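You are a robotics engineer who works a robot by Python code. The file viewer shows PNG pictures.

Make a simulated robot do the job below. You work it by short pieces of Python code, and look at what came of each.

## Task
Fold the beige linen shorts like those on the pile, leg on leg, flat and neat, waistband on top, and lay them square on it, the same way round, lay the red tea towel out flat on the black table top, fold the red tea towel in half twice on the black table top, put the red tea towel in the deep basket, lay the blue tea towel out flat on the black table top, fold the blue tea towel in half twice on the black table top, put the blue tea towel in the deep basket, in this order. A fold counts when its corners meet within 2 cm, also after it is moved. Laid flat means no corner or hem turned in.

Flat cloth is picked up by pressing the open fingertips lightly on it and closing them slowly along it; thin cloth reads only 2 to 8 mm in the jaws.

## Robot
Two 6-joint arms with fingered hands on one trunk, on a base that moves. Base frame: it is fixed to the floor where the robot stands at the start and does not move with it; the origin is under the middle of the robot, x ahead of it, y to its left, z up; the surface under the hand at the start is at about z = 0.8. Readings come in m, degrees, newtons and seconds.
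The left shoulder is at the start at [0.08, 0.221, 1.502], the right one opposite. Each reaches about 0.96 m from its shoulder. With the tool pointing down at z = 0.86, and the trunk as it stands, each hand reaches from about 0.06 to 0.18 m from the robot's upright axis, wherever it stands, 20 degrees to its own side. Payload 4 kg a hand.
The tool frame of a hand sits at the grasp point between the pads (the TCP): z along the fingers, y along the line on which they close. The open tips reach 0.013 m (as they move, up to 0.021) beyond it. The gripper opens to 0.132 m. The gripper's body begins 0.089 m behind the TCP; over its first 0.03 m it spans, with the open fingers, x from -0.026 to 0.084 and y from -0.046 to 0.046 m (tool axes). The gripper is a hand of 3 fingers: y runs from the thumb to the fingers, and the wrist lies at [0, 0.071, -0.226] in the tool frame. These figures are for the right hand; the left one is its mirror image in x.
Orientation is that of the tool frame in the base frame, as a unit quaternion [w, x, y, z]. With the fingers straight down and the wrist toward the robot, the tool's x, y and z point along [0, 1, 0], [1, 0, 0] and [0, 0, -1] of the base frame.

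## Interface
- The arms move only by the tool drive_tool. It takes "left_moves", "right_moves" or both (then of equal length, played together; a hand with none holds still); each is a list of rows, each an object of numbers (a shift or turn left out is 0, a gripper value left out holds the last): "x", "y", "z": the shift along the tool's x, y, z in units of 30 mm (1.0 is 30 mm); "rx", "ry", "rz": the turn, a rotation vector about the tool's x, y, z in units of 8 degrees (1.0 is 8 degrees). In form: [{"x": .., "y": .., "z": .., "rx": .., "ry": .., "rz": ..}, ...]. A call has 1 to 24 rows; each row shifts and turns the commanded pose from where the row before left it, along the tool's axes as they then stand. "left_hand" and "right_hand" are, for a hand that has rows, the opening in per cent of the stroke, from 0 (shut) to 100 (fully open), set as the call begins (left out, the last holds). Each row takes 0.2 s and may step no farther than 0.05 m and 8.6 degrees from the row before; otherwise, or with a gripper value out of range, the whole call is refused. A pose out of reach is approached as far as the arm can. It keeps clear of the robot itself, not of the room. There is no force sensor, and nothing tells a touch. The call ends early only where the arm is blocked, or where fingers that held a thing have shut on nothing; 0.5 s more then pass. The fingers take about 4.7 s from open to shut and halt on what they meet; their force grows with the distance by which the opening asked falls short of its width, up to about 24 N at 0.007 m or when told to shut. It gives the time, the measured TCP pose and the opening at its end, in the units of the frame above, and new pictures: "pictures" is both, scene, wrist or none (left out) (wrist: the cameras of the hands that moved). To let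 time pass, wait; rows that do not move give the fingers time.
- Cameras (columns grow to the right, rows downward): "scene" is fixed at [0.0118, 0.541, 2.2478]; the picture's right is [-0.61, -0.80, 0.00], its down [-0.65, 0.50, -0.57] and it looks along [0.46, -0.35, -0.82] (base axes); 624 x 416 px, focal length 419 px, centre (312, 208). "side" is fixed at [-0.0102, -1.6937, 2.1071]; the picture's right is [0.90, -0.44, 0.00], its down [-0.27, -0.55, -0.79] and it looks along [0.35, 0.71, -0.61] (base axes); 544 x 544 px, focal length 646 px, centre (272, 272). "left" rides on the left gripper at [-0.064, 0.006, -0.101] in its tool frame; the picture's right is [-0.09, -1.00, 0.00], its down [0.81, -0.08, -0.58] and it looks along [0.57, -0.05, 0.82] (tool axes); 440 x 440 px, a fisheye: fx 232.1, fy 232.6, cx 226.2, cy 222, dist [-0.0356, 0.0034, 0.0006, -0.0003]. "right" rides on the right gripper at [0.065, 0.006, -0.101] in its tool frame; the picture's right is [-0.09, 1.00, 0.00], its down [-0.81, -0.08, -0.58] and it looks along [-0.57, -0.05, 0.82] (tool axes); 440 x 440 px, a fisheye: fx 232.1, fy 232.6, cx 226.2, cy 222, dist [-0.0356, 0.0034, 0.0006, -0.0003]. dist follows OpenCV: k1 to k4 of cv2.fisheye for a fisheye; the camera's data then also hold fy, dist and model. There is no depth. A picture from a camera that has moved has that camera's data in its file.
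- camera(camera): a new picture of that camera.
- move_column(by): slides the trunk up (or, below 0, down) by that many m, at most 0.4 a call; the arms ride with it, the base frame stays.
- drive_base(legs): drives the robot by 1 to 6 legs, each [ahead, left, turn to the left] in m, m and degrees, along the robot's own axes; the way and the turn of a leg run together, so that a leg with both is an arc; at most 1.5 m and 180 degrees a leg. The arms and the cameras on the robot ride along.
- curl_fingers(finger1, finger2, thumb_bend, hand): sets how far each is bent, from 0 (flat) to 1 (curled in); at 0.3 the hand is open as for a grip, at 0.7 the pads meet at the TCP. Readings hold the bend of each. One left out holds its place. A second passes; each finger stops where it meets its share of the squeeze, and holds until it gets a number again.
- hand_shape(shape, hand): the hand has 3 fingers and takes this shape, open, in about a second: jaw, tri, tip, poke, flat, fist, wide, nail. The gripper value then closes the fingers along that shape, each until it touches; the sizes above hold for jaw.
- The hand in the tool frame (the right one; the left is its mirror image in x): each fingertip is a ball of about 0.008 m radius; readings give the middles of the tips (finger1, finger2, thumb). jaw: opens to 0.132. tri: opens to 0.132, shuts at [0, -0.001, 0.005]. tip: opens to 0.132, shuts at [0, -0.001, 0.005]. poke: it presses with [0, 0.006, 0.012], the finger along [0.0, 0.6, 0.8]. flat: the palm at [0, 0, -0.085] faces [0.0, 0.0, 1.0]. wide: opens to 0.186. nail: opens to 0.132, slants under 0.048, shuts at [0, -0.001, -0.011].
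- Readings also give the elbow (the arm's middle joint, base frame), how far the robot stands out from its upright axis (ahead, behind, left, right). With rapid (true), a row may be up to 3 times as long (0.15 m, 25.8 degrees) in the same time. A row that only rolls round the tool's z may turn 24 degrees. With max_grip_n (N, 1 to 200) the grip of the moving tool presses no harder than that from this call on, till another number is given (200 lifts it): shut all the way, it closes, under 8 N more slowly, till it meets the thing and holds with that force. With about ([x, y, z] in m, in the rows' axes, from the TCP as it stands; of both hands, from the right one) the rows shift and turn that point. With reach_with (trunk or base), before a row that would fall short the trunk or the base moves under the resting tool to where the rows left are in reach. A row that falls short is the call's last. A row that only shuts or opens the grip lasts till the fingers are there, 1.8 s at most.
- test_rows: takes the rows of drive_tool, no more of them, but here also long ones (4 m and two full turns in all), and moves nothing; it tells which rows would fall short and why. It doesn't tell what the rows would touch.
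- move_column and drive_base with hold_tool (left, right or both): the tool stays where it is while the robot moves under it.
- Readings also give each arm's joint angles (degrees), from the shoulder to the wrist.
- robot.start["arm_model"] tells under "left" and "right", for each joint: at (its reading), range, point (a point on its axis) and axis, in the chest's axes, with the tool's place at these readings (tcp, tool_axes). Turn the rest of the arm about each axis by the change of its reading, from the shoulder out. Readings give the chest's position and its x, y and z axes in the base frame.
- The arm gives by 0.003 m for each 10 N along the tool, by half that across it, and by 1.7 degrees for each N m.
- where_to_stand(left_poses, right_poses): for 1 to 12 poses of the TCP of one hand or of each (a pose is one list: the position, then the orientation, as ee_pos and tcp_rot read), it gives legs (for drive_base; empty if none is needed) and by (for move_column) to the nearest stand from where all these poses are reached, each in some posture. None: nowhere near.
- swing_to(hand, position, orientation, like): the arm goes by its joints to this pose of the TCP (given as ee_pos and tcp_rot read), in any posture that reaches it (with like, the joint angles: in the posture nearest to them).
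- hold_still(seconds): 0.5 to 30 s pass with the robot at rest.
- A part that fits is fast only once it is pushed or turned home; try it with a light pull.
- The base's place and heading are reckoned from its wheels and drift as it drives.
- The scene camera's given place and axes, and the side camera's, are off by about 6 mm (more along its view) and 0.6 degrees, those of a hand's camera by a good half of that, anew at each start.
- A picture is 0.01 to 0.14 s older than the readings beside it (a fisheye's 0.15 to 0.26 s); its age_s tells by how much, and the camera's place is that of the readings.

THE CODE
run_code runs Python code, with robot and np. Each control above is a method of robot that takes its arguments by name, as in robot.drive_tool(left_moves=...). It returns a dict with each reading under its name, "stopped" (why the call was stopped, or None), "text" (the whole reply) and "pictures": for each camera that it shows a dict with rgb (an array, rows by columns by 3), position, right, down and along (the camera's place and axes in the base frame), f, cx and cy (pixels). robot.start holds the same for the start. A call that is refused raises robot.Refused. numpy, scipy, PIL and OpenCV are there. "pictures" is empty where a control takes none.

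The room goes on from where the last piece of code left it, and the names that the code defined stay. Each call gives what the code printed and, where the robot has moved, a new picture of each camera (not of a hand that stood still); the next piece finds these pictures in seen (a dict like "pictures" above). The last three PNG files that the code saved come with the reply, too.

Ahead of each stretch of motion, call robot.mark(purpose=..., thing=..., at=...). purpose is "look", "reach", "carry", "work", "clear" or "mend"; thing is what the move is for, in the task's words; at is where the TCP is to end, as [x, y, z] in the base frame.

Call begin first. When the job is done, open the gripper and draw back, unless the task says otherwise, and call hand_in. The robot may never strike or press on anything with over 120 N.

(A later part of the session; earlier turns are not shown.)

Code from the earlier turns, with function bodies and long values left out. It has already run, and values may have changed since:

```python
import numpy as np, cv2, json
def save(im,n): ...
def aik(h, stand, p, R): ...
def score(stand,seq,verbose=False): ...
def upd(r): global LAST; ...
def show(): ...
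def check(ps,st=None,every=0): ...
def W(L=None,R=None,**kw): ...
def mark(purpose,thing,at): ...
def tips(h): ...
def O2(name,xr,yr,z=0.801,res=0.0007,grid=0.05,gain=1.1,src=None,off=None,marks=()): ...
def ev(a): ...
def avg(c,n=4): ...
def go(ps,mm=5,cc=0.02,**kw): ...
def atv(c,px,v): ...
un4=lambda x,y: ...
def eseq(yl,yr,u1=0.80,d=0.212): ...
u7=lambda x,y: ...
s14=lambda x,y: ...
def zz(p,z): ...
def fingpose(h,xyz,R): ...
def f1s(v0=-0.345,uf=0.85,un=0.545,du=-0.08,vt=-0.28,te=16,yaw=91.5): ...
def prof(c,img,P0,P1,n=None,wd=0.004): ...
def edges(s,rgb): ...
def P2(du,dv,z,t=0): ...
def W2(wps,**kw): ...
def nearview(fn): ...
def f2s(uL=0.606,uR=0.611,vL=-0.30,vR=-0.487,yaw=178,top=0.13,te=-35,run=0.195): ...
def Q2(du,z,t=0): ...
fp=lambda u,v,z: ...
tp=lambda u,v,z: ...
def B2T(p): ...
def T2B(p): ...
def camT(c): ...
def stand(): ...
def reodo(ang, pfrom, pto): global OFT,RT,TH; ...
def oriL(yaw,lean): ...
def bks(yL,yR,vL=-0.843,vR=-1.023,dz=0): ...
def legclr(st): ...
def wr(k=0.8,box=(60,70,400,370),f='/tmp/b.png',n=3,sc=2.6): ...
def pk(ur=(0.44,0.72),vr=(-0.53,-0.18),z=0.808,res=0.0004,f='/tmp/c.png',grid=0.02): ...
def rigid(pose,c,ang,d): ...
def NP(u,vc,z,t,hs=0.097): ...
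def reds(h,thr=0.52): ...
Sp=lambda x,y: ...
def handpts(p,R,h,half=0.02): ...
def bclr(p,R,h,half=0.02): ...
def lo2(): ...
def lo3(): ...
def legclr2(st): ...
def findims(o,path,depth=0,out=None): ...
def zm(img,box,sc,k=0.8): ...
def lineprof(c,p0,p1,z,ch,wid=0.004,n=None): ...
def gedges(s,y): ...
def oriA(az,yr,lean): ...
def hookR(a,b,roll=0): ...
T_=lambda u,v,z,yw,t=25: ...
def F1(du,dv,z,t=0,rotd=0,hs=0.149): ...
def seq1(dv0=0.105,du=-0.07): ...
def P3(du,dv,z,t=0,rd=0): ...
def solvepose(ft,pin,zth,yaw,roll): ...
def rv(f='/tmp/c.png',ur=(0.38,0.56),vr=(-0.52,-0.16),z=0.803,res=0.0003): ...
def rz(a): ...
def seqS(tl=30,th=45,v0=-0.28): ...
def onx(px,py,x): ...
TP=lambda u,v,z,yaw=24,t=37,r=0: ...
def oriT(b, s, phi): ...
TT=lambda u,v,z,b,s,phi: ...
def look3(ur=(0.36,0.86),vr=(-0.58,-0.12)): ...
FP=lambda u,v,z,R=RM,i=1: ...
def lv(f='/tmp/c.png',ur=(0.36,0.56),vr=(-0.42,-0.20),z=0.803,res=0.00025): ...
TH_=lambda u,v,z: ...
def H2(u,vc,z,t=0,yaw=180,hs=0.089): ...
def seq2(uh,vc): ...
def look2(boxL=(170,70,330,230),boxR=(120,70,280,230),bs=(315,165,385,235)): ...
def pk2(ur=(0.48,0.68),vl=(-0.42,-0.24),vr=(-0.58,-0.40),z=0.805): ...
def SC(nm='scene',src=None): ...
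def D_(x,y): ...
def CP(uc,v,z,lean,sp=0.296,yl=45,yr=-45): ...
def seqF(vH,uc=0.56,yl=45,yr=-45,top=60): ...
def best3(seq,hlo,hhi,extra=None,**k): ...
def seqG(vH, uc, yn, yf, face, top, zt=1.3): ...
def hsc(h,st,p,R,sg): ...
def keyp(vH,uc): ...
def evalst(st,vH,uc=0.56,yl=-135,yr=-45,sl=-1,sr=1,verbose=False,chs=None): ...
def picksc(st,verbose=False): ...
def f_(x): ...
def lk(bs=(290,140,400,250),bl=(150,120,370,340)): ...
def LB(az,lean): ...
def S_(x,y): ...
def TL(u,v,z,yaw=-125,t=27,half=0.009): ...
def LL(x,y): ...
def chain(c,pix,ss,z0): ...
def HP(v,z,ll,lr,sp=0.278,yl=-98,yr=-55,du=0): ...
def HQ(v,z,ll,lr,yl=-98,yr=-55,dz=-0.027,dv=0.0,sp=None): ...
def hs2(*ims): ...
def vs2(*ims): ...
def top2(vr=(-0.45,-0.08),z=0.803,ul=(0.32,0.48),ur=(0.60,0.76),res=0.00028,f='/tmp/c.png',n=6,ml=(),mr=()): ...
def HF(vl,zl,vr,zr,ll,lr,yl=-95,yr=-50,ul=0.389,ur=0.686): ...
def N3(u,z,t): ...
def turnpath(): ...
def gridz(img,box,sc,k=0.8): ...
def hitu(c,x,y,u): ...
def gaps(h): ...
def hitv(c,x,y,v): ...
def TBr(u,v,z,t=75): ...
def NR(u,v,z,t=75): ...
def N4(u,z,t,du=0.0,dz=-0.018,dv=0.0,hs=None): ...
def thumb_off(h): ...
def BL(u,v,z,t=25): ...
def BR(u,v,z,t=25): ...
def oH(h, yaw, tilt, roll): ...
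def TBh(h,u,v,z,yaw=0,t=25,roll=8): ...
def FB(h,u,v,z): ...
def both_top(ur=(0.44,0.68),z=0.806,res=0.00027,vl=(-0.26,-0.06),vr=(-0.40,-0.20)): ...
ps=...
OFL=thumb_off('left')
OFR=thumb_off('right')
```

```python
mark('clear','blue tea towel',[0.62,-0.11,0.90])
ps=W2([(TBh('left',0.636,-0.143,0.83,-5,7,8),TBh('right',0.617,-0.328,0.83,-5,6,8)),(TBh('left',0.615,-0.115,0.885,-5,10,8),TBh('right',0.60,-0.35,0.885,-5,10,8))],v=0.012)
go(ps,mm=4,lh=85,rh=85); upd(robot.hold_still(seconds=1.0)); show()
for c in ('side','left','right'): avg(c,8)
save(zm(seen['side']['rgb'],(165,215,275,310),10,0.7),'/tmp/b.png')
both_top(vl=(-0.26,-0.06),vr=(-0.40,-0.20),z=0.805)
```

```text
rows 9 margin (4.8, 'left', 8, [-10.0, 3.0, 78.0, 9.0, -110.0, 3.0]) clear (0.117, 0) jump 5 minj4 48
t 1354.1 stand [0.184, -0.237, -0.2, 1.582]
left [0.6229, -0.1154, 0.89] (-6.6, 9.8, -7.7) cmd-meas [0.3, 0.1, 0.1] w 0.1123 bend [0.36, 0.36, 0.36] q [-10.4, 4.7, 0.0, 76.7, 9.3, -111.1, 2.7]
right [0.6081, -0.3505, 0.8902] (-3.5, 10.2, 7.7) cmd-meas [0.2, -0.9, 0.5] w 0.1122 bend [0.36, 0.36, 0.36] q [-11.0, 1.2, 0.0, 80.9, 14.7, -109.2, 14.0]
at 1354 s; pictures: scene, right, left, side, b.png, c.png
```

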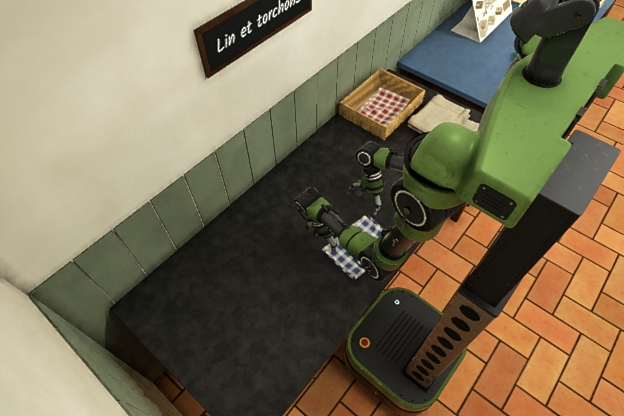

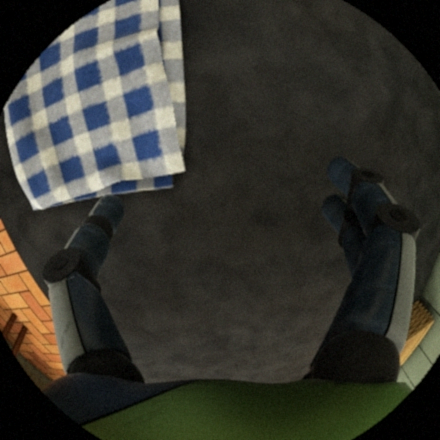

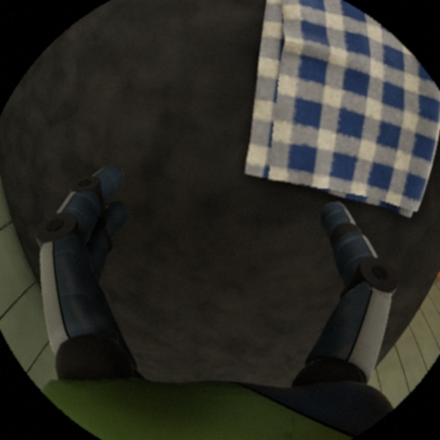

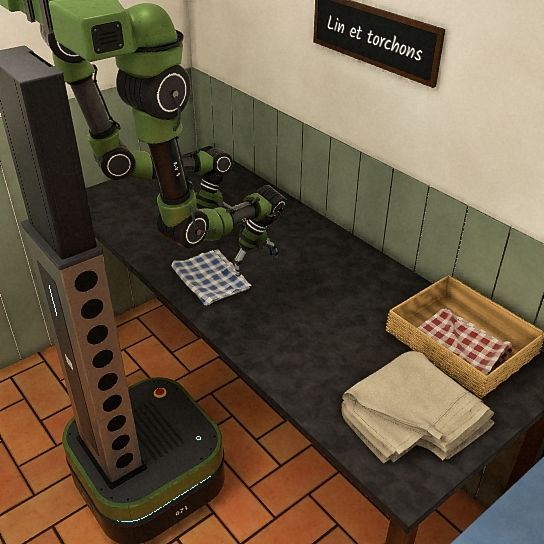

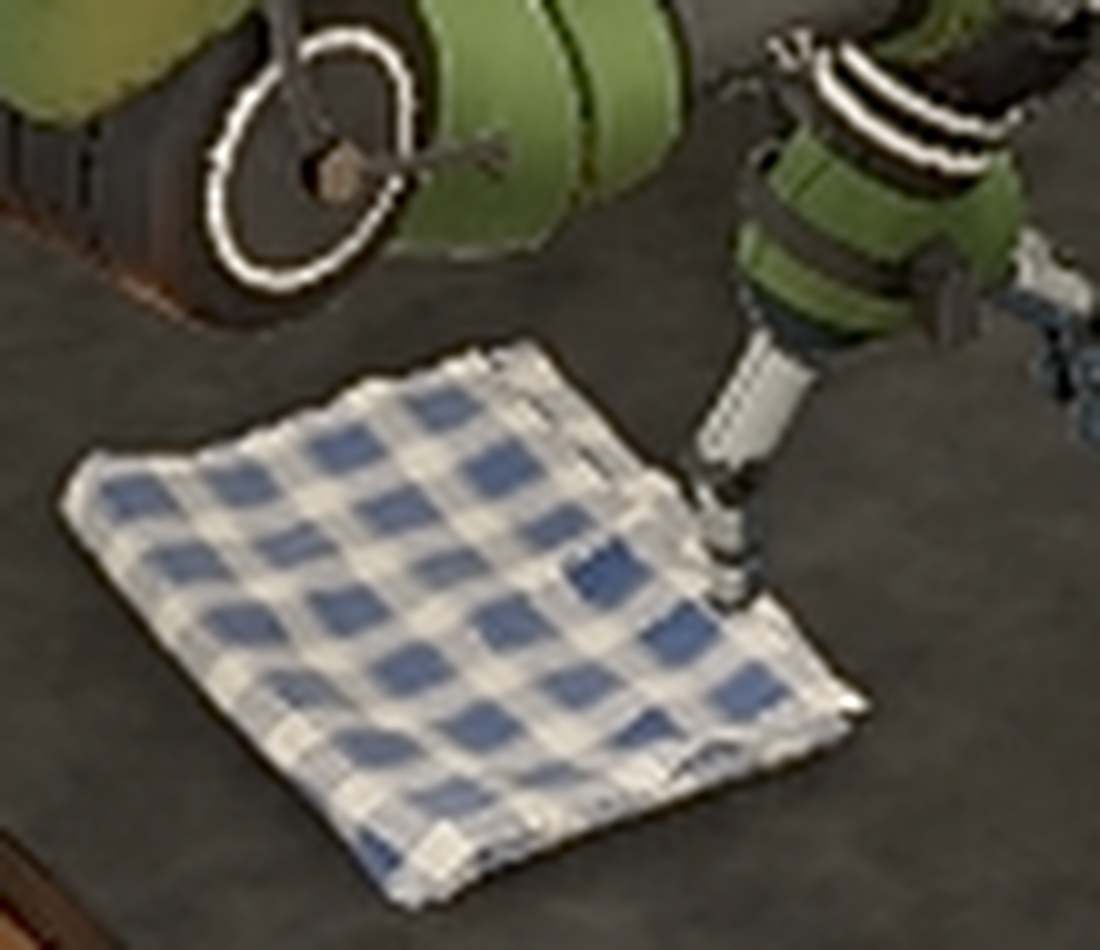

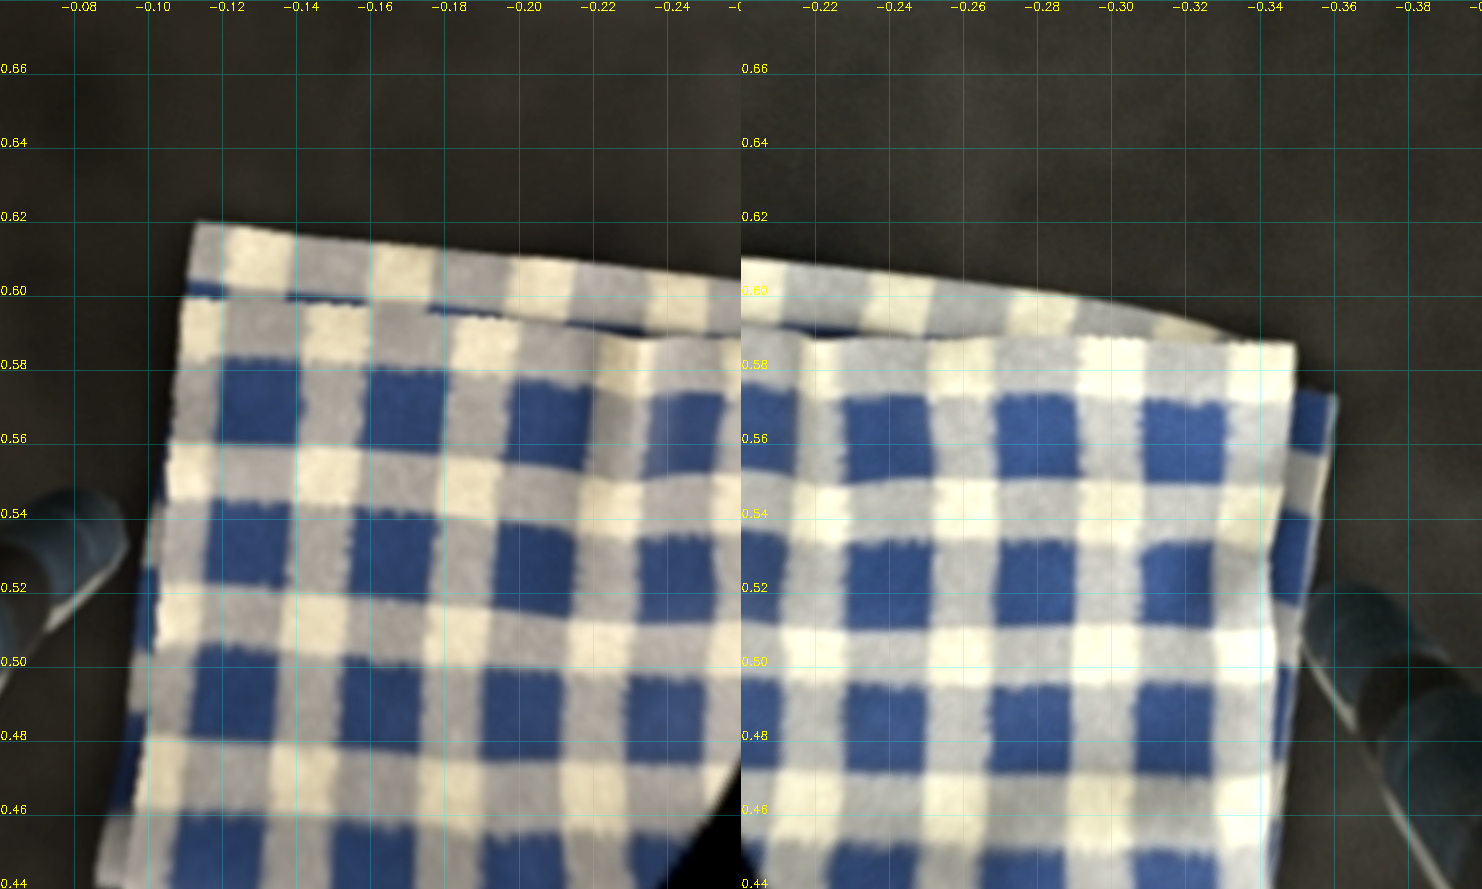

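```python
st=stand()
def SP(h,u,v,z,psi): return (np.array([u,v,z]),oH(h,psi,0,0))
parkR=(np.array([0.55,-0.56,0.95]),oH('right',0,35,8)); parkL=(np.array([0.55,0.10,0.95]),oH('left',0,35,8))
for h in ('left','right'):
    out=[]
    for psi in range(-280,281,20):
        p=SP(h,0.505,-0.227,0.8175,psi)
        q=aik(h,st,p[0],p[1])
        q=q[0] if isinstance(q,tuple) else q
        s=score(st,[(p,parkR) if h=='left' else (parkL,p)])
        if -180<psi<=180: print(h,psi,None if q is None else np.round(q).tolist(),round(float(np.ravel(s)[0]),1))
```

```text
left -160 [-54.0, -8.0, 76.0, -43.0, -63.0, -87.0] 18.7
left -140 [-54.0, -4.0, 72.0, -41.0, -76.0, -72.0] 18.7
left -120 [-53.0, -1.0, 68.0, -36.0, -87.0, -58.0] 18.7
left -100 [-51.0, 3.0, 64.0, -29.0, -95.0, -44.0] 18.7
left -80 [-48.0, 5.0, 61.0, -20.0, -101.0, -29.0] 14.1
left -60 [-45.0, 7.0, 59.0, -10.0, -104.0, -14.0] 10.6
left -40 [-41.0, 8.0, 58.0, 1.0, -105.0, 1.0] 9.6
left -20 [-37.0, 7.0, 59.0, 12.0, -104.0, 17.0] 11.0
left 0 [-34.0, 5.0, 61.0, 21.0, -100.0, 32.0] 14.9
left 20 [-31.0, 2.0, 65.0, 30.0, -94.0, 46.0] 18.7
left 40 [-29.0, -1.0, 69.0, 37.0, -85.0, 60.0] 18.7
left 60 [-29.0, -5.0, 73.0, 42.0, -74.0, 75.0] 18.7
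left 80 [-29.0, -9.0, 76.0, 44.0, -61.0, 90.0] 18.7
left 100 [-32.0, -12.0, 79.0, 41.0, -46.0, 109.0] 18.7
left 120 [-36.0, -14.0, 81.0, 28.0, -33.0, 138.0] 18.7
left 140 [-42.0, -15.0, 82.0, -3.0, -28.0, -176.0] -4.0
left 160 [-47.0, -14.0, 81.0, -31.0, -35.0, -132.0] 18.7
left 180 [-51.0, -11.0, 79.0, -42.0, -49.0, -105.0] 18.7
right -160 [-50.0, -11.0, 79.0, -33.0, -36.0, -129.0] 18.3
right -140 [-45.0, -12.0, 80.0, -7.0, -28.0, -170.0] 1.9
right -120 [-40.0, -12.0, 79.0, 25.0, -32.0, 143.0] 18.3
right -100 [-36.0, -10.0, 78.0, 40.0, -45.0, 112.0] 18.3
right -80 [-33.0, -7.0, 75.0, 43.0, -59.0, 92.0] 18.3
right -60 [-32.0, -3.0, 71.0, 42.0, -72.0, 77.0] 18.3
right -40 [-32.0, 1.0, 67.0, 38.0, -83.0, 62.0] 18.3
right -20 [-34.0, 4.0, 62.0, 31.0, -92.0, 48.0] 18.3
right 0 [-37.0, 7.0, 58.0, 23.0, -99.0, 33.0] 16.3
right 20 [-40.0, 10.0, 56.0, 13.0, -103.0, 18.0] 12.2
right 40 [-43.0, 11.0, 54.0, 2.0, -104.0, 3.0] 10.6
right 60 [-47.0, 10.0, 55.0, -9.0, -104.0, -12.0] 11.3
right 80 [-50.0, 8.0, 57.0, -19.0, -101.0, -28.0] 14.4
right 100 [-53.0, 6.0, 61.0, -28.0, -95.0, -42.0] 18.3
right 120 [-55.0, 2.0, 65.0, -35.0, -87.0, -57.0] 18.3
right 140 [-56.0, -2.0, 69.0, -41.0, -77.0, -71.0] 18.3
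right 160 [-56.0, -6.0, 73.0, -43.0, -64.0, -86.0] 18.3
right 180 [-54.0, -9.0, 77.0, -42.0, -50.0, -104.0] 18.3
at 1354 s; pictures: none, as the robot has not moved
```

```python
def SP(h,u,v,z,psi): return (np.array([u,v,z]),oH(h,psi,0.45,0))
mark('reach','folded blue tea towel, to turn its corners toward me',[0.512,-0.227,0.8175])
parkR=(np.array([0.50,-0.53,0.93]),oH('right',0,25,8))
ps=W2([((np.array([0.57,-0.17,0.885]),oH('left',35,5,4)),(np.array([0.57,-0.45,0.91]),oH('right',0,17,8))),(SP('left',0.512,-0.227,0.86,84),parkR),(SP('left',0.512,-0.227,0.828,84),parkR),(SP('left',0.512,-0.227,0.8175,84),parkR)],v=0.015,w=7)
print(check(ps))
wp=[SP('left',0.512-0.012*(k/6)**2,-0.227,0.8175,84-29*k) for k in range(1,7)]
go(ps,mm=4); show(); print(tips('left'))
for c in ('side','left'): avg(c,8)
save(hs2(zm(seen['side']['rgb'],(155,215,275,320),8,0.7),O2('left',(0.40,0.64),(-0.38,-0.07),z=0.806,res=0.00035,grid=0.02)),'/tmp/b.png')
```

```text
rows 20 margin (4.9, 'left', 0, [-11.0, 3.0, 78.0, 11.0, -110.0, 6.0]) clear (0.17, 0) jump 7 minj4 76
(4.9, 0.17, np.float64(6.7539842568999475))
rows 20 margin (4.9, 'left', 0, [-11.0, 3.0, 78.0, 11.0, -110.0, 6.0]) clear (0.17, 0) jump 7 minj4 76
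t 1358.8 stand [0.184, -0.237, -0.2, 1.582]
left [0.5121, -0.227, 0.8179] (83.8, 0.6, 0.0) cmd-meas [-0.1, -0.0, -0.4] w 0.1123 bend [0.36, 0.36, 0.36] q [-29.2, -7.3, 0.0, 75.7, 43.0, -59.0, 93.1]
right [0.4994, -0.5293, 0.9295] (3.5, 25.3, 6.7) cmd-meas [0.6, -0.7, 0.5] w 0.1122 bend [0.36, 0.36, 0.36] q [26.7, -22.4, 0.0, 108.8, -1.3, -102.9, -31.3]
[[ 0.5307497  -0.16485749  0.81243453]
 [ 0.507827   -0.1619776   0.8139433 ]
 [ 0.50496273 -0.291919    0.81224658]]
at 1359 s; pictures: scene, right, left, side, b.png
```

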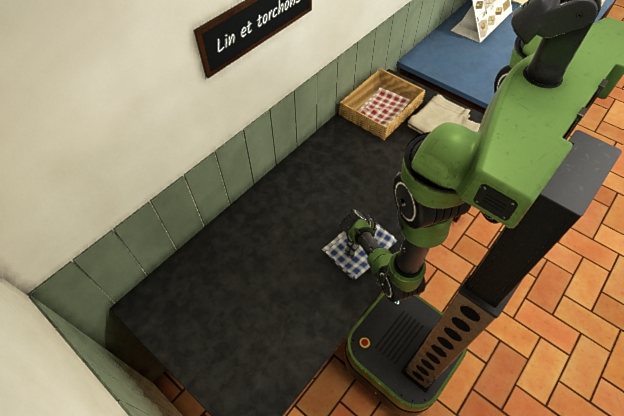

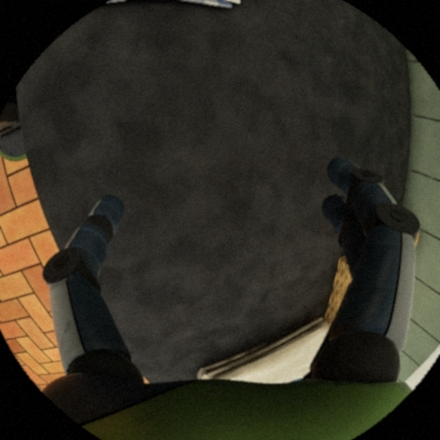

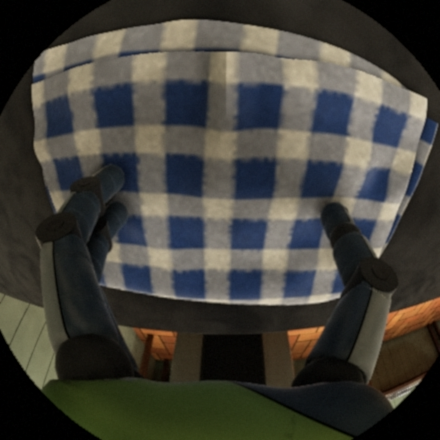

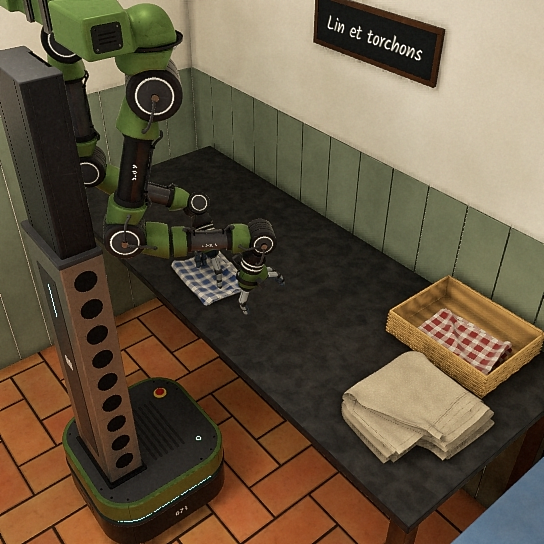

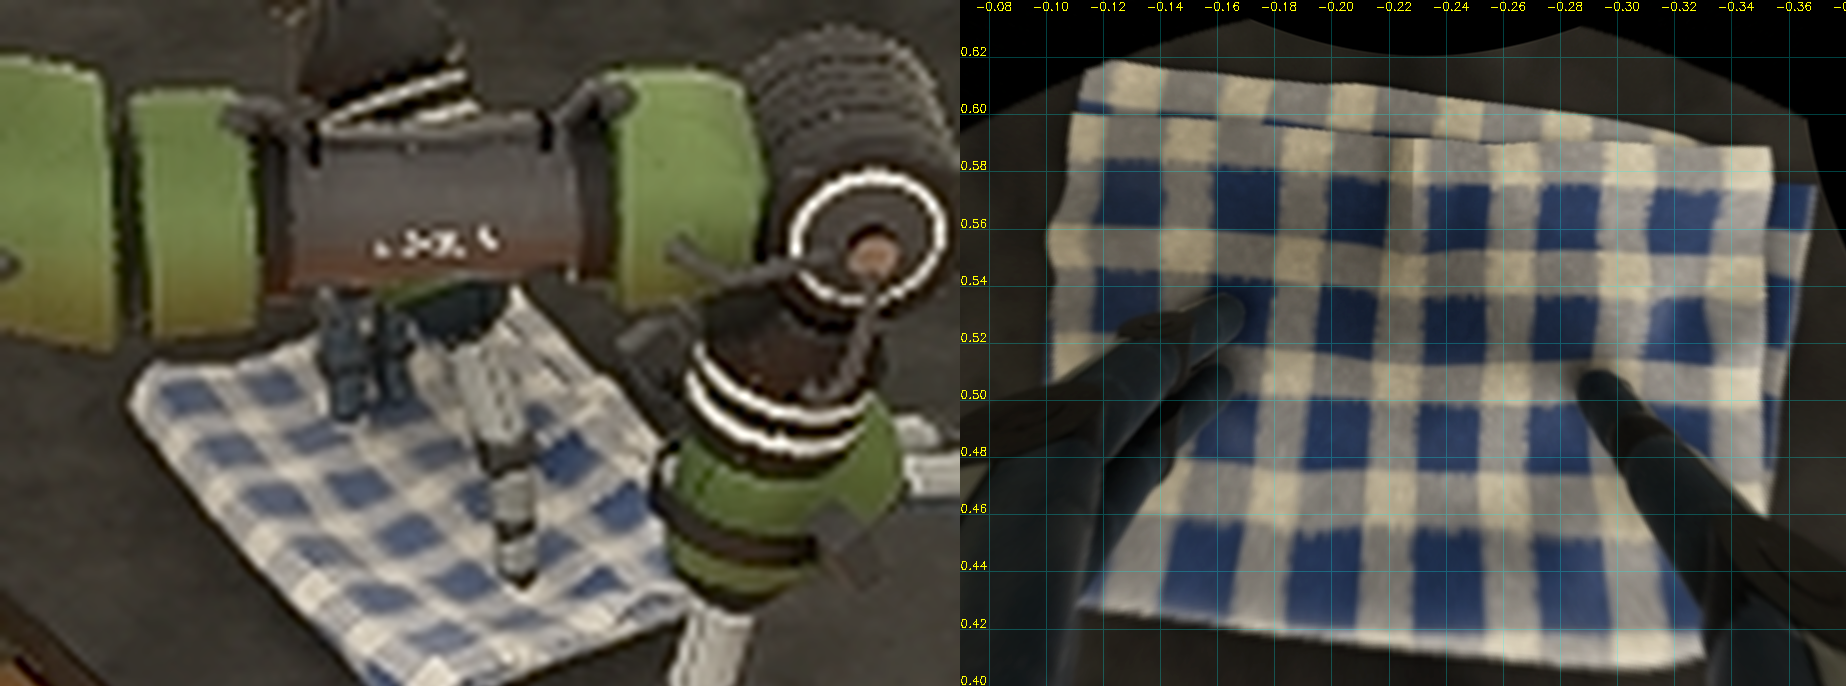

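```python
mark('work','folded blue tea towel: turn its corners toward me',[0.50,-0.227,0.817])
wp=[SP('left',0.512-0.012*(k/12)**2,-0.227,0.8170,84-14.5*k) for k in range(1,13)]
ps=W(L=wp[:4],v=0.01,w=5); go(ps,mm=4); show(); print(tips('left'))
avg('left',8)
save(hs2(zm(seen['left']['rgb'],(0,0,440,440),1.9,0.7),O2('left',(0.34,0.68),(-0.40,-0.05),z=0.806,res=0.00042,grid=0.02)),'/tmp/b.png')
```

```text
rows 14 margin (23.9, 'left', 13, [-30.0, 2.0, 65.0, 32.0, -91.0, 50.0]) clear (0.212, 0) jump 4 minj4 65
t 1362.0 stand [0.184, -0.237, -0.2, 1.582]
left [0.5106, -0.2271, 0.8171] (26.3, 0.4, 0.1) cmd-meas [0.0, 0.1, -0.1] w 0.1123 bend [0.36, 0.36, 0.36] q [-30.3, 3.1, 0.0, 64.3, 32.1, -91.7, 50.4]
right [0.4996, -0.5293, 0.9294] (3.5, 25.3, 6.7) cmd-meas [0.4, -0.7, 0.6] w 0.1122 bend [0.36, 0.36, 0.36] q [26.7, -22.4, 0.0, 108.8, -1.3, -102.9, -31.3]
[[ 0.57275208 -0.20962744  0.81247817]
 [ 0.56309908 -0.18852006  0.81291181]
 [ 0.45196798 -0.25593109  0.81169472]]
at 1362 s; pictures: scene, left, side, b.png
```

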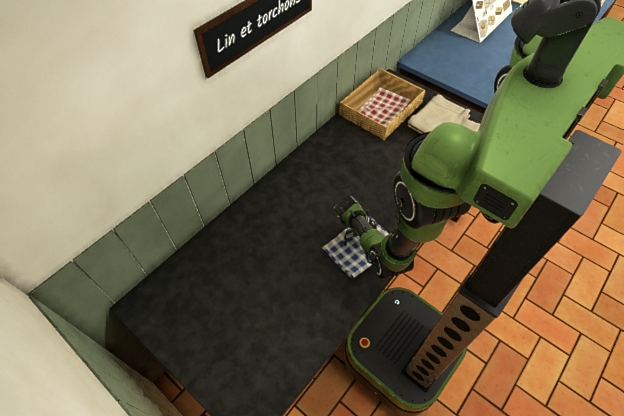

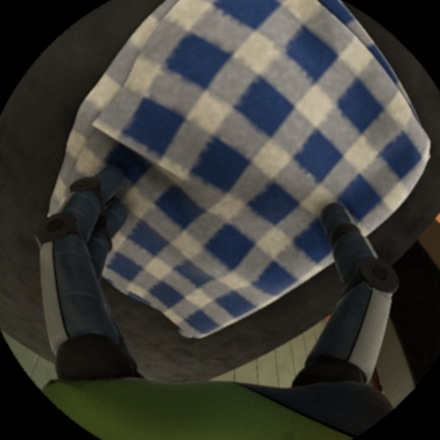

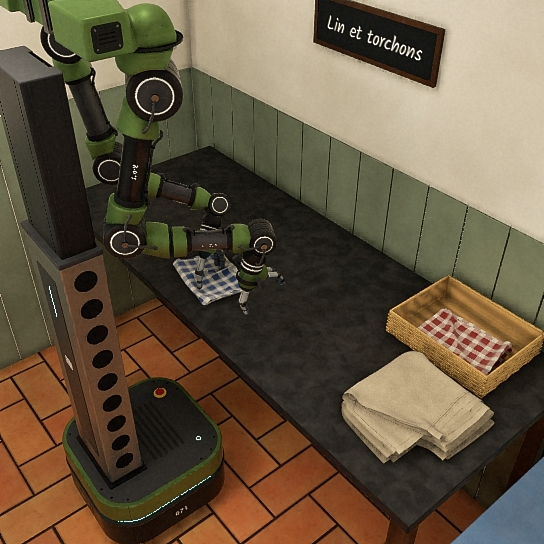

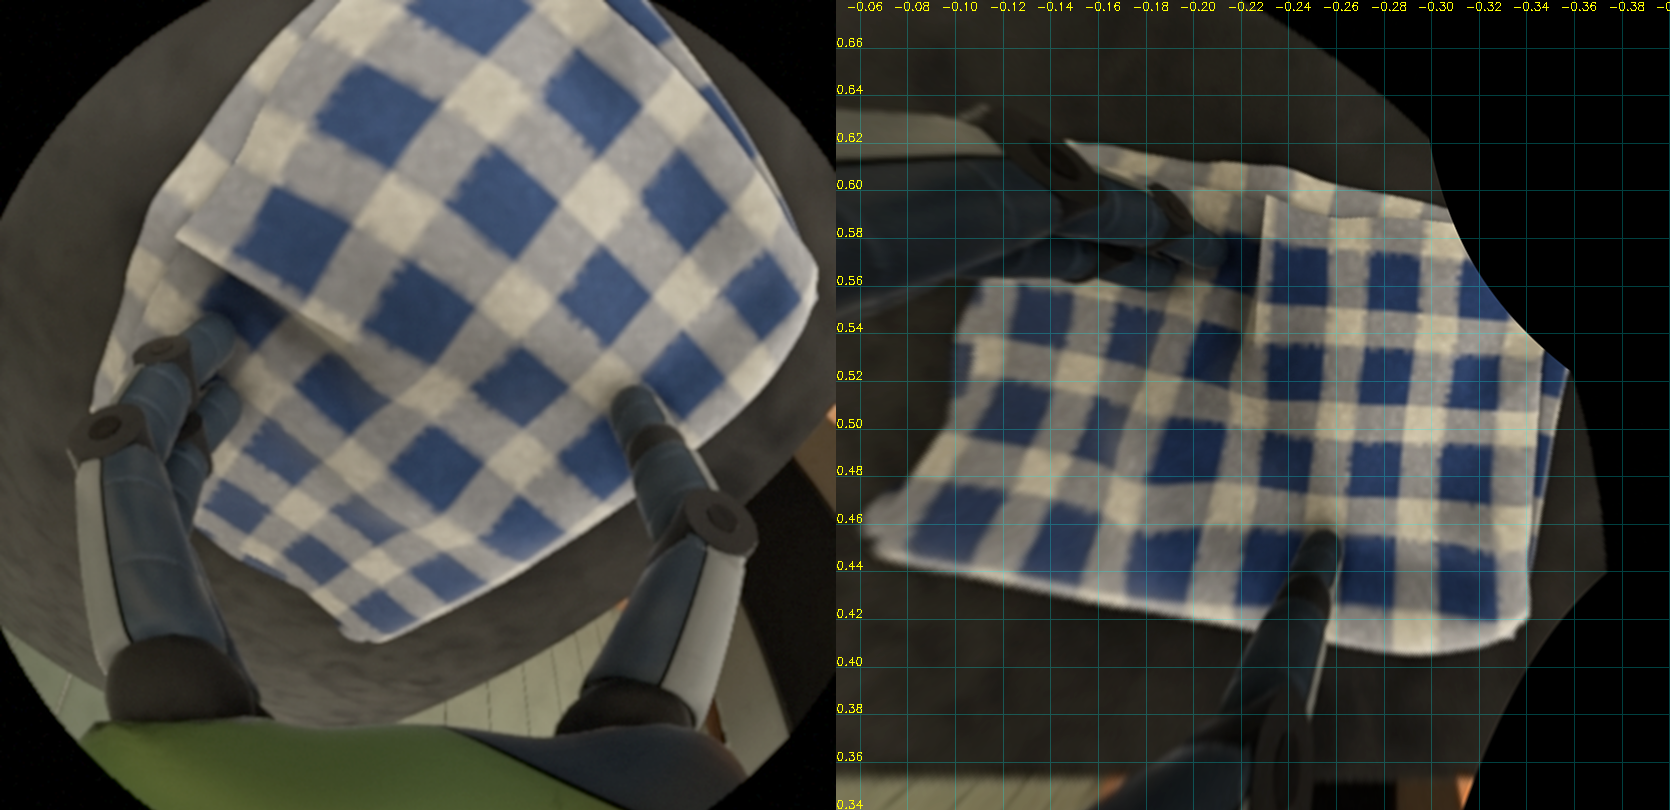

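```python
mark('mend','top layer of the folded blue tea towel',[0.53,-0.15,0.89])
ps=W(L=[SP('left',0.5107,-0.227,0.84,26),(np.array([0.535,-0.15,0.885]),oH('left',0,12,8))],v=0.014,w=6); go(ps,mm=4); show()
for c in ('left','side'): avg(c,8)
save(hs2(zm(seen['side']['rgb'],(155,215,275,320),7,0.7),O2('left',(0.38,0.66),(-0.38,-0.05),z=0.806,res=0.00033,grid=0.02,gain=1.3)),'/tmp/b.png')
```

```text
rows 11 margin (9.7, 'left', 10, [-19.0, -10.0, 91.0, 15.0, -105.0, 17.0]) clear (0.216, 0) jump 5 minj4 67
t 1364.7 stand [0.184, -0.237, -0.2, 1.582]
left [0.5346, -0.1499, 0.8857] (-1.6, 12.5, -7.7) cmd-meas [0.4, -0.1, -0.7] w 0.1123 bend [0.36, 0.36, 0.36] q [-19.3, -9.0, 0.0, 90.8, 15.5, -106.0, 16.8]
right [0.4998, -0.5288, 0.9299] (3.5, 25.3, 6.7) cmd-meas [0.2, -1.2, 0.1] w 0.1122 bend [0.36, 0.36, 0.36] q [26.6, -22.3, 0.0, 108.9, -1.3, -103.0, -31.2]
at 1365 s; pictures: scene, left, side, b.png
```

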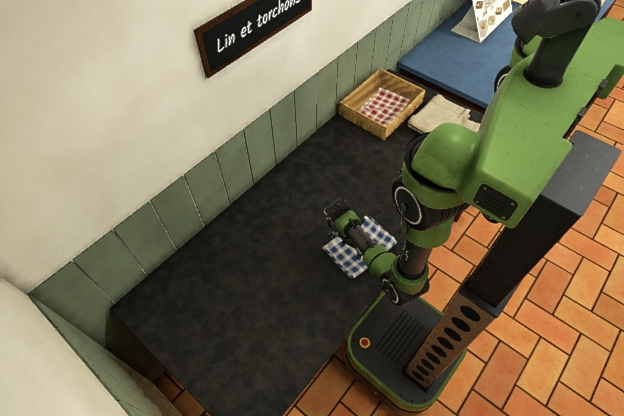

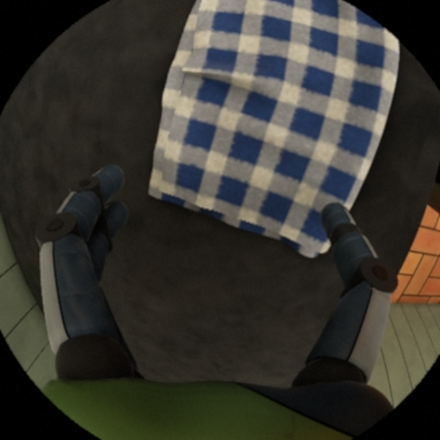

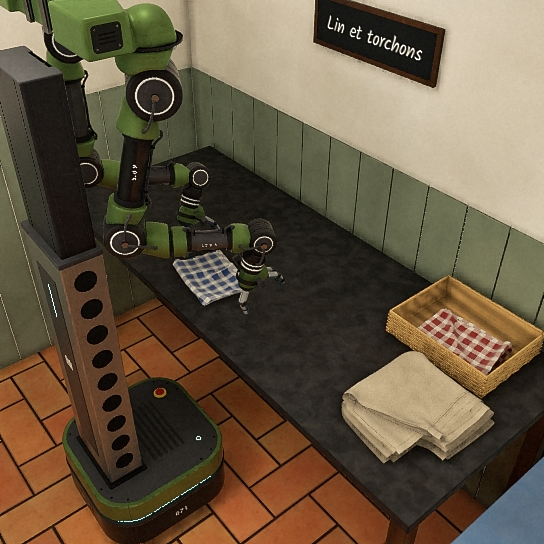

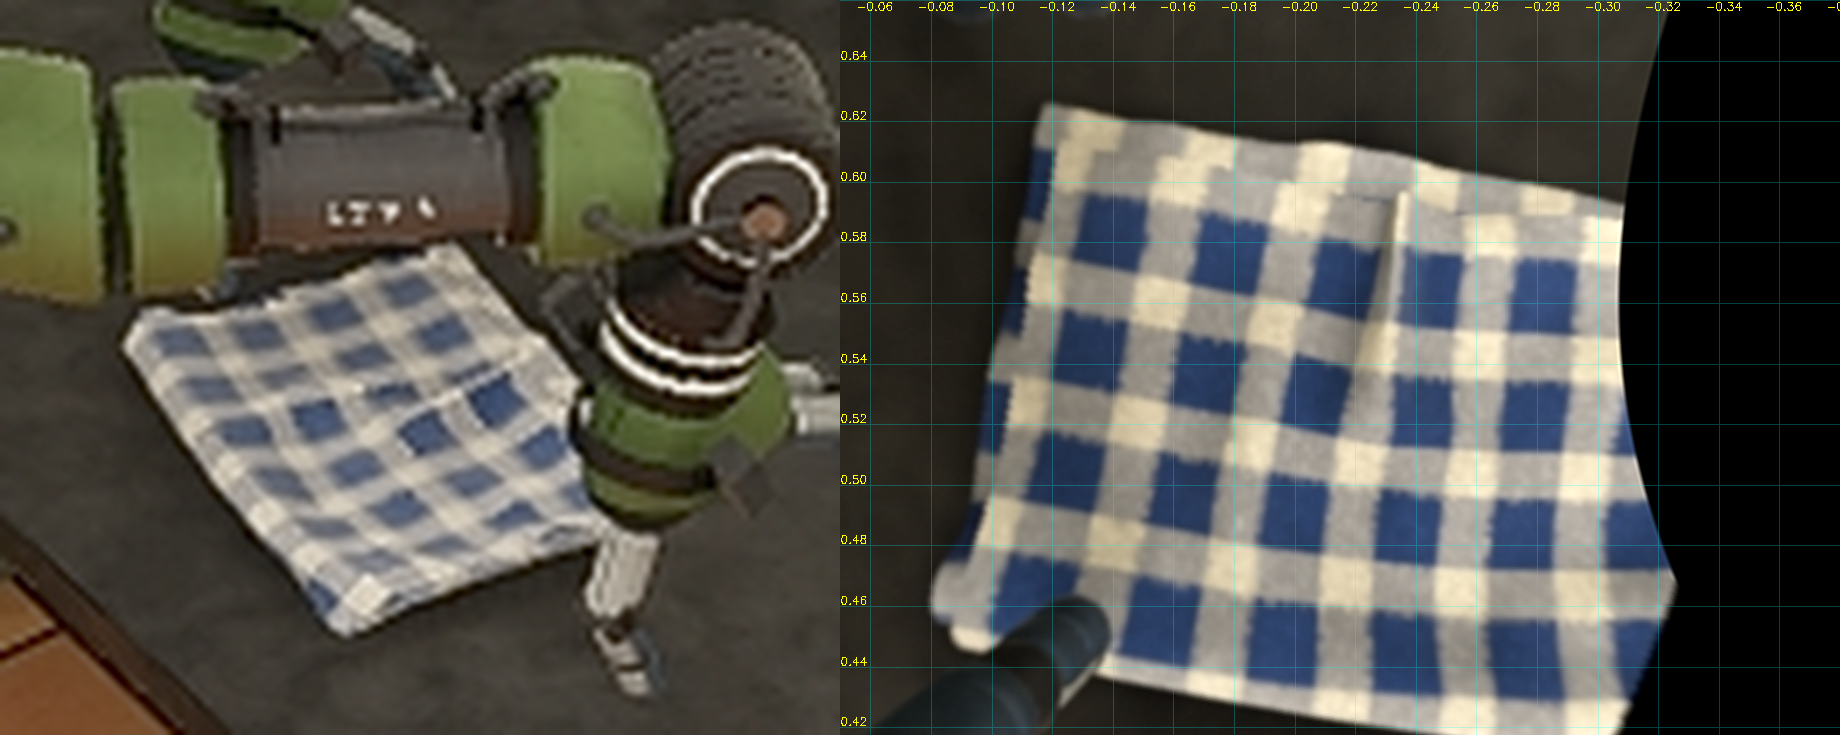

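```python
import time, inspect
show()
for c in ('scene','side','left','right'): avg(c,4)
a=O2('left',(0.38,0.68),(-0.40,-0.04),z=0.804,res=0.0005,grid=0.02,gain=1.3)
b=O2('right',(0.38,0.68),(-0.42,-0.06),z=0.804,res=0.0005,grid=0.02,gain=1.3)
save(hs2(a,b),'/tmp/a.png')
a=O2('scene',(0.30,0.75),(-0.48,0.02),z=0.804,res=0.0008,grid=0.05,gain=1.3)
b=O2('side',(0.30,0.75),(-0.48,0.02),z=0.804,res=0.0008,grid=0.05,gain=1.3)
save(hs2(a,b),'/tmp/c.png')
wr(box=(0,0,440,440),sc=1.8)
```

```text
t 1364.7 stand [0.184, -0.237, -0.2, 1.582]
left [0.5346, -0.1499, 0.8857] (-1.6, 12.5, -7.7) cmd-meas [0.4, -0.1, -0.7] w 0.1123 bend [0.36, 0.36, 0.36] q [-19.3, -9.0, 0.0, 90.8, 15.5, -106.0, 16.8]
right [0.4998, -0.5288, 0.9299] (3.5, 25.3, 6.7) cmd-meas [0.2, -1.2, 0.1] w 0.1122 bend [0.36, 0.36, 0.36] q [26.6, -22.3, 0.0, 108.9, -1.3, -103.0, -31.2]
at 1365 s; pictures: a.png, c.png, b.png
```

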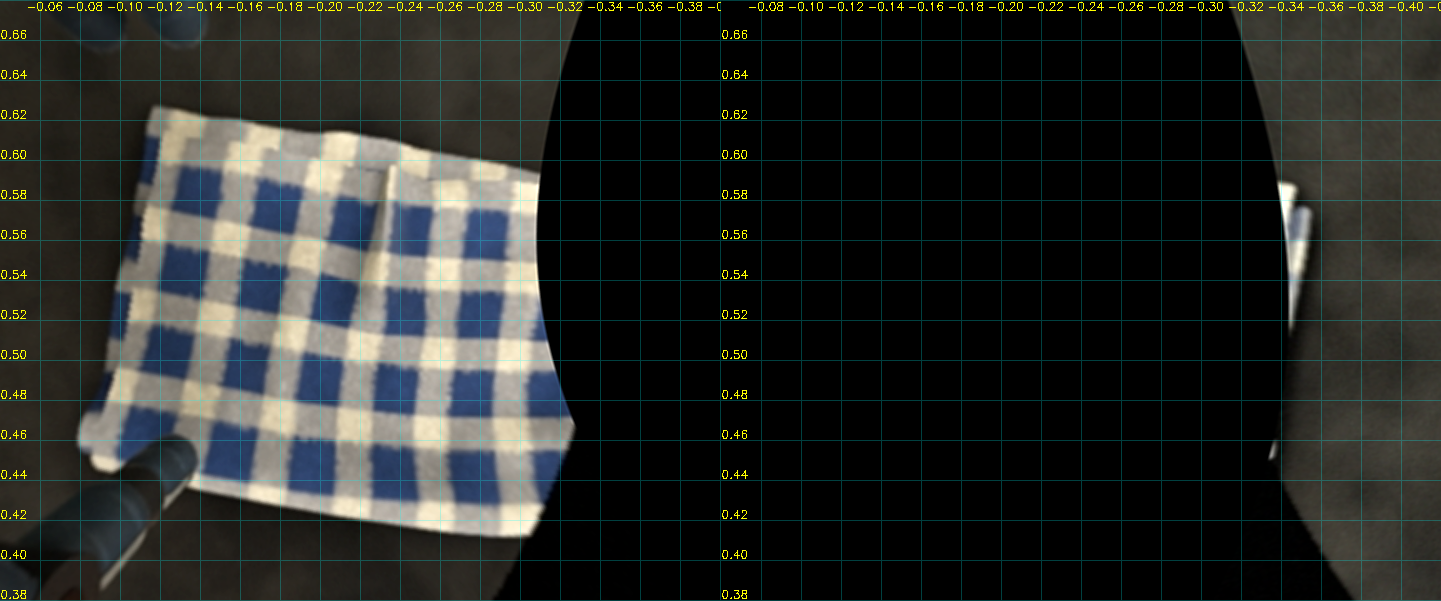

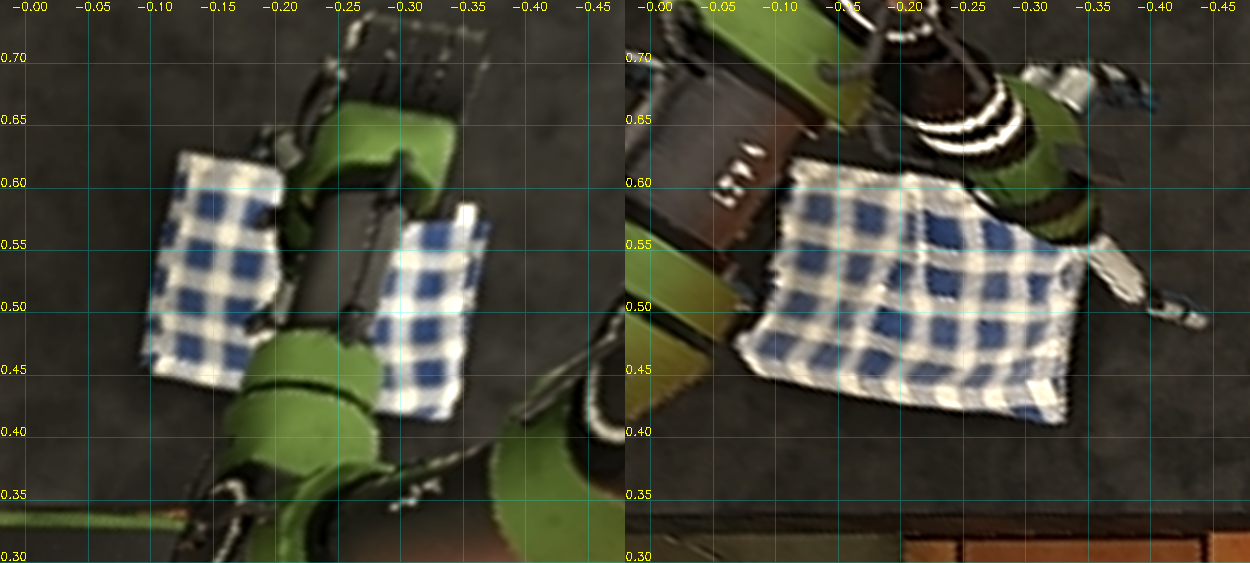

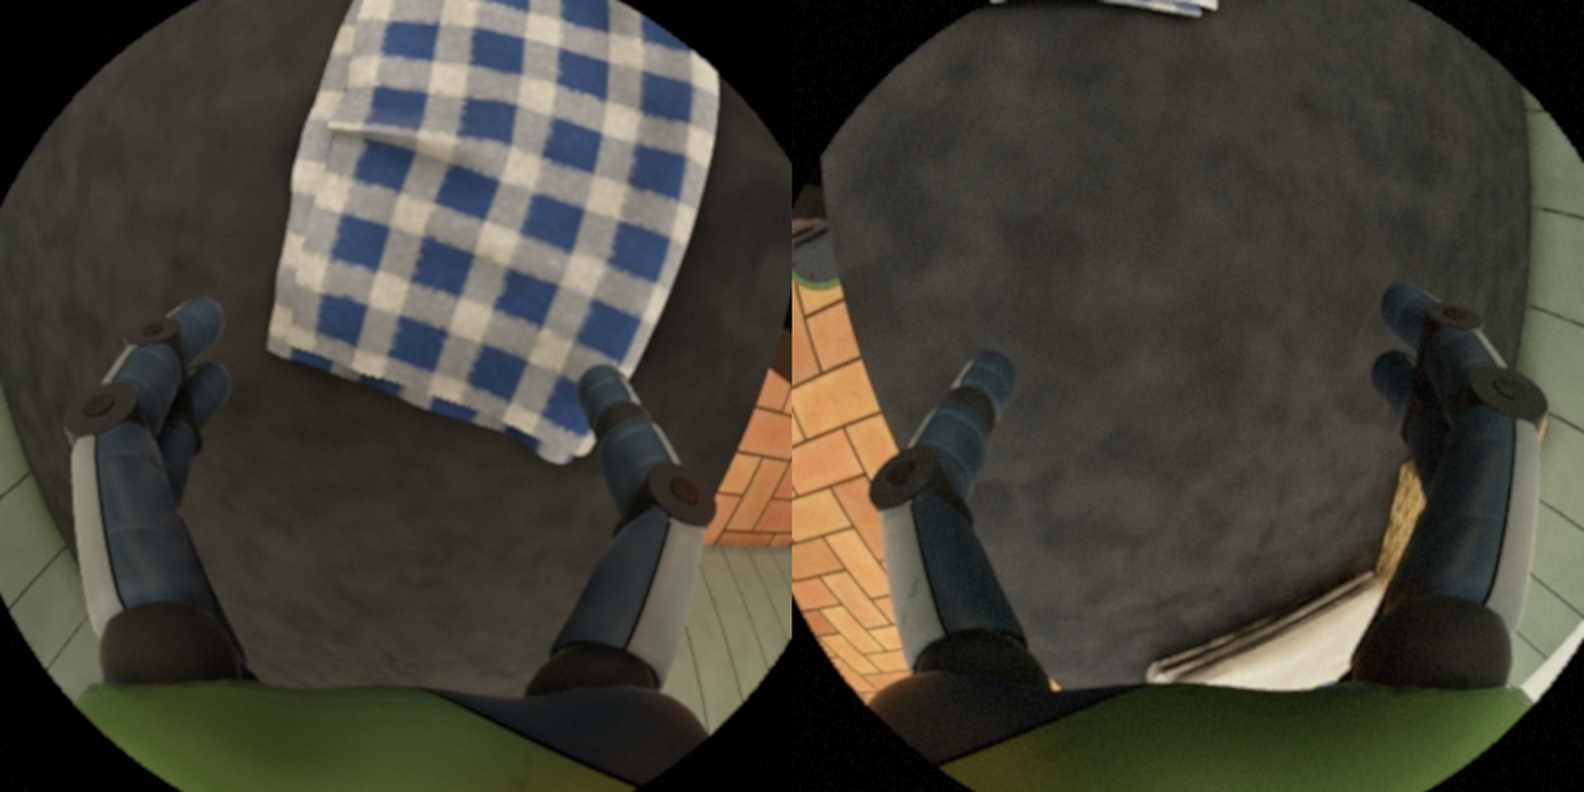

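```python
CU,CV=0.518,-0.218
mark('reach','blue tea towel',(CU,CV,0.815))
ps=W(L=[SP('left',CU,CV,0.845,80),SP('left',CU,CV,0.824,80.5)],v=0.02,w=8)
go(ps)
show(); print(tips('left').round(4))
ps=W(L=[SP('left',CU,CV,0.8148,80.5)],v=0.004,w=8)
go(ps)
show(); print(tips('left').round(4))
avg('left',3)
save(O2('left',(0.38,0.68),(-0.40,-0.04),z=0.804,res=0.0004,grid=0.02,gain=1.3),'/tmp/a.png')
```

```text
rows 13 margin (10.7, 'left', 0, [-20.0, -10.0, 91.0, 17.0, -104.0, 21.0]) clear (0.222, 12) jump 8 minj4 77
t 1367.7 stand [0.184, -0.237, -0.2, 1.582]
left [0.5181, -0.2178, 0.8246] (80.4, 0.6, -0.1) cmd-meas [-0.1, -0.2, -0.6] w 0.1123 bend [0.36, 0.36, 0.36] q [-26.8, -7.1, 0.0, 76.8, 42.6, -63.6, 89.4]
right [0.4998, -0.5289, 0.9298] (3.5, 25.3, 6.7) cmd-meas [0.2, -1.1, 0.2] w 0.1122 bend [0.36, 0.36, 0.36] q [26.6, -22.3, 0.0, 108.9, -1.3, -103.0, -31.2]
[[ 0.5405 -0.1573  0.8203]
 [ 0.5178 -0.1527  0.8206]
 [ 0.5071 -0.2823  0.8189]]
rows 4 margin (52.2, 'left', 0, [-27.0, -8.0, 77.0, 43.0, -63.0, 89.0]) clear (0.221, 1) jump 1 minj4 75
t 1369.0 stand [0.184, -0.237, -0.2, 1.582]
left [0.5176, -0.2181, 0.816] (80.2, 0.6, -0.2) cmd-meas [0.4, 0.1, -1.2] w 0.1122 bend [0.36, 0.36, 0.36] q [-26.9, -6.5, 0.0, 74.5, 43.2, -62.3, 88.2]
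right [0.4997, -0.5289, 0.9299] (3.5, 25.3, 6.7) cmd-meas [0.3, -1.1, 0.1] w 0.1122 bend [0.36, 0.36, 0.36] q [26.6, -22.3, 0.0, 108.9, -1.3, -103.0, -31.2]
[[ 0.5401 -0.1576  0.8117]
 [ 0.5174 -0.153   0.812 ]
 [ 0.5065 -0.2825  0.8103]]
at 1369 s; pictures: scene, left, side, a.png
```

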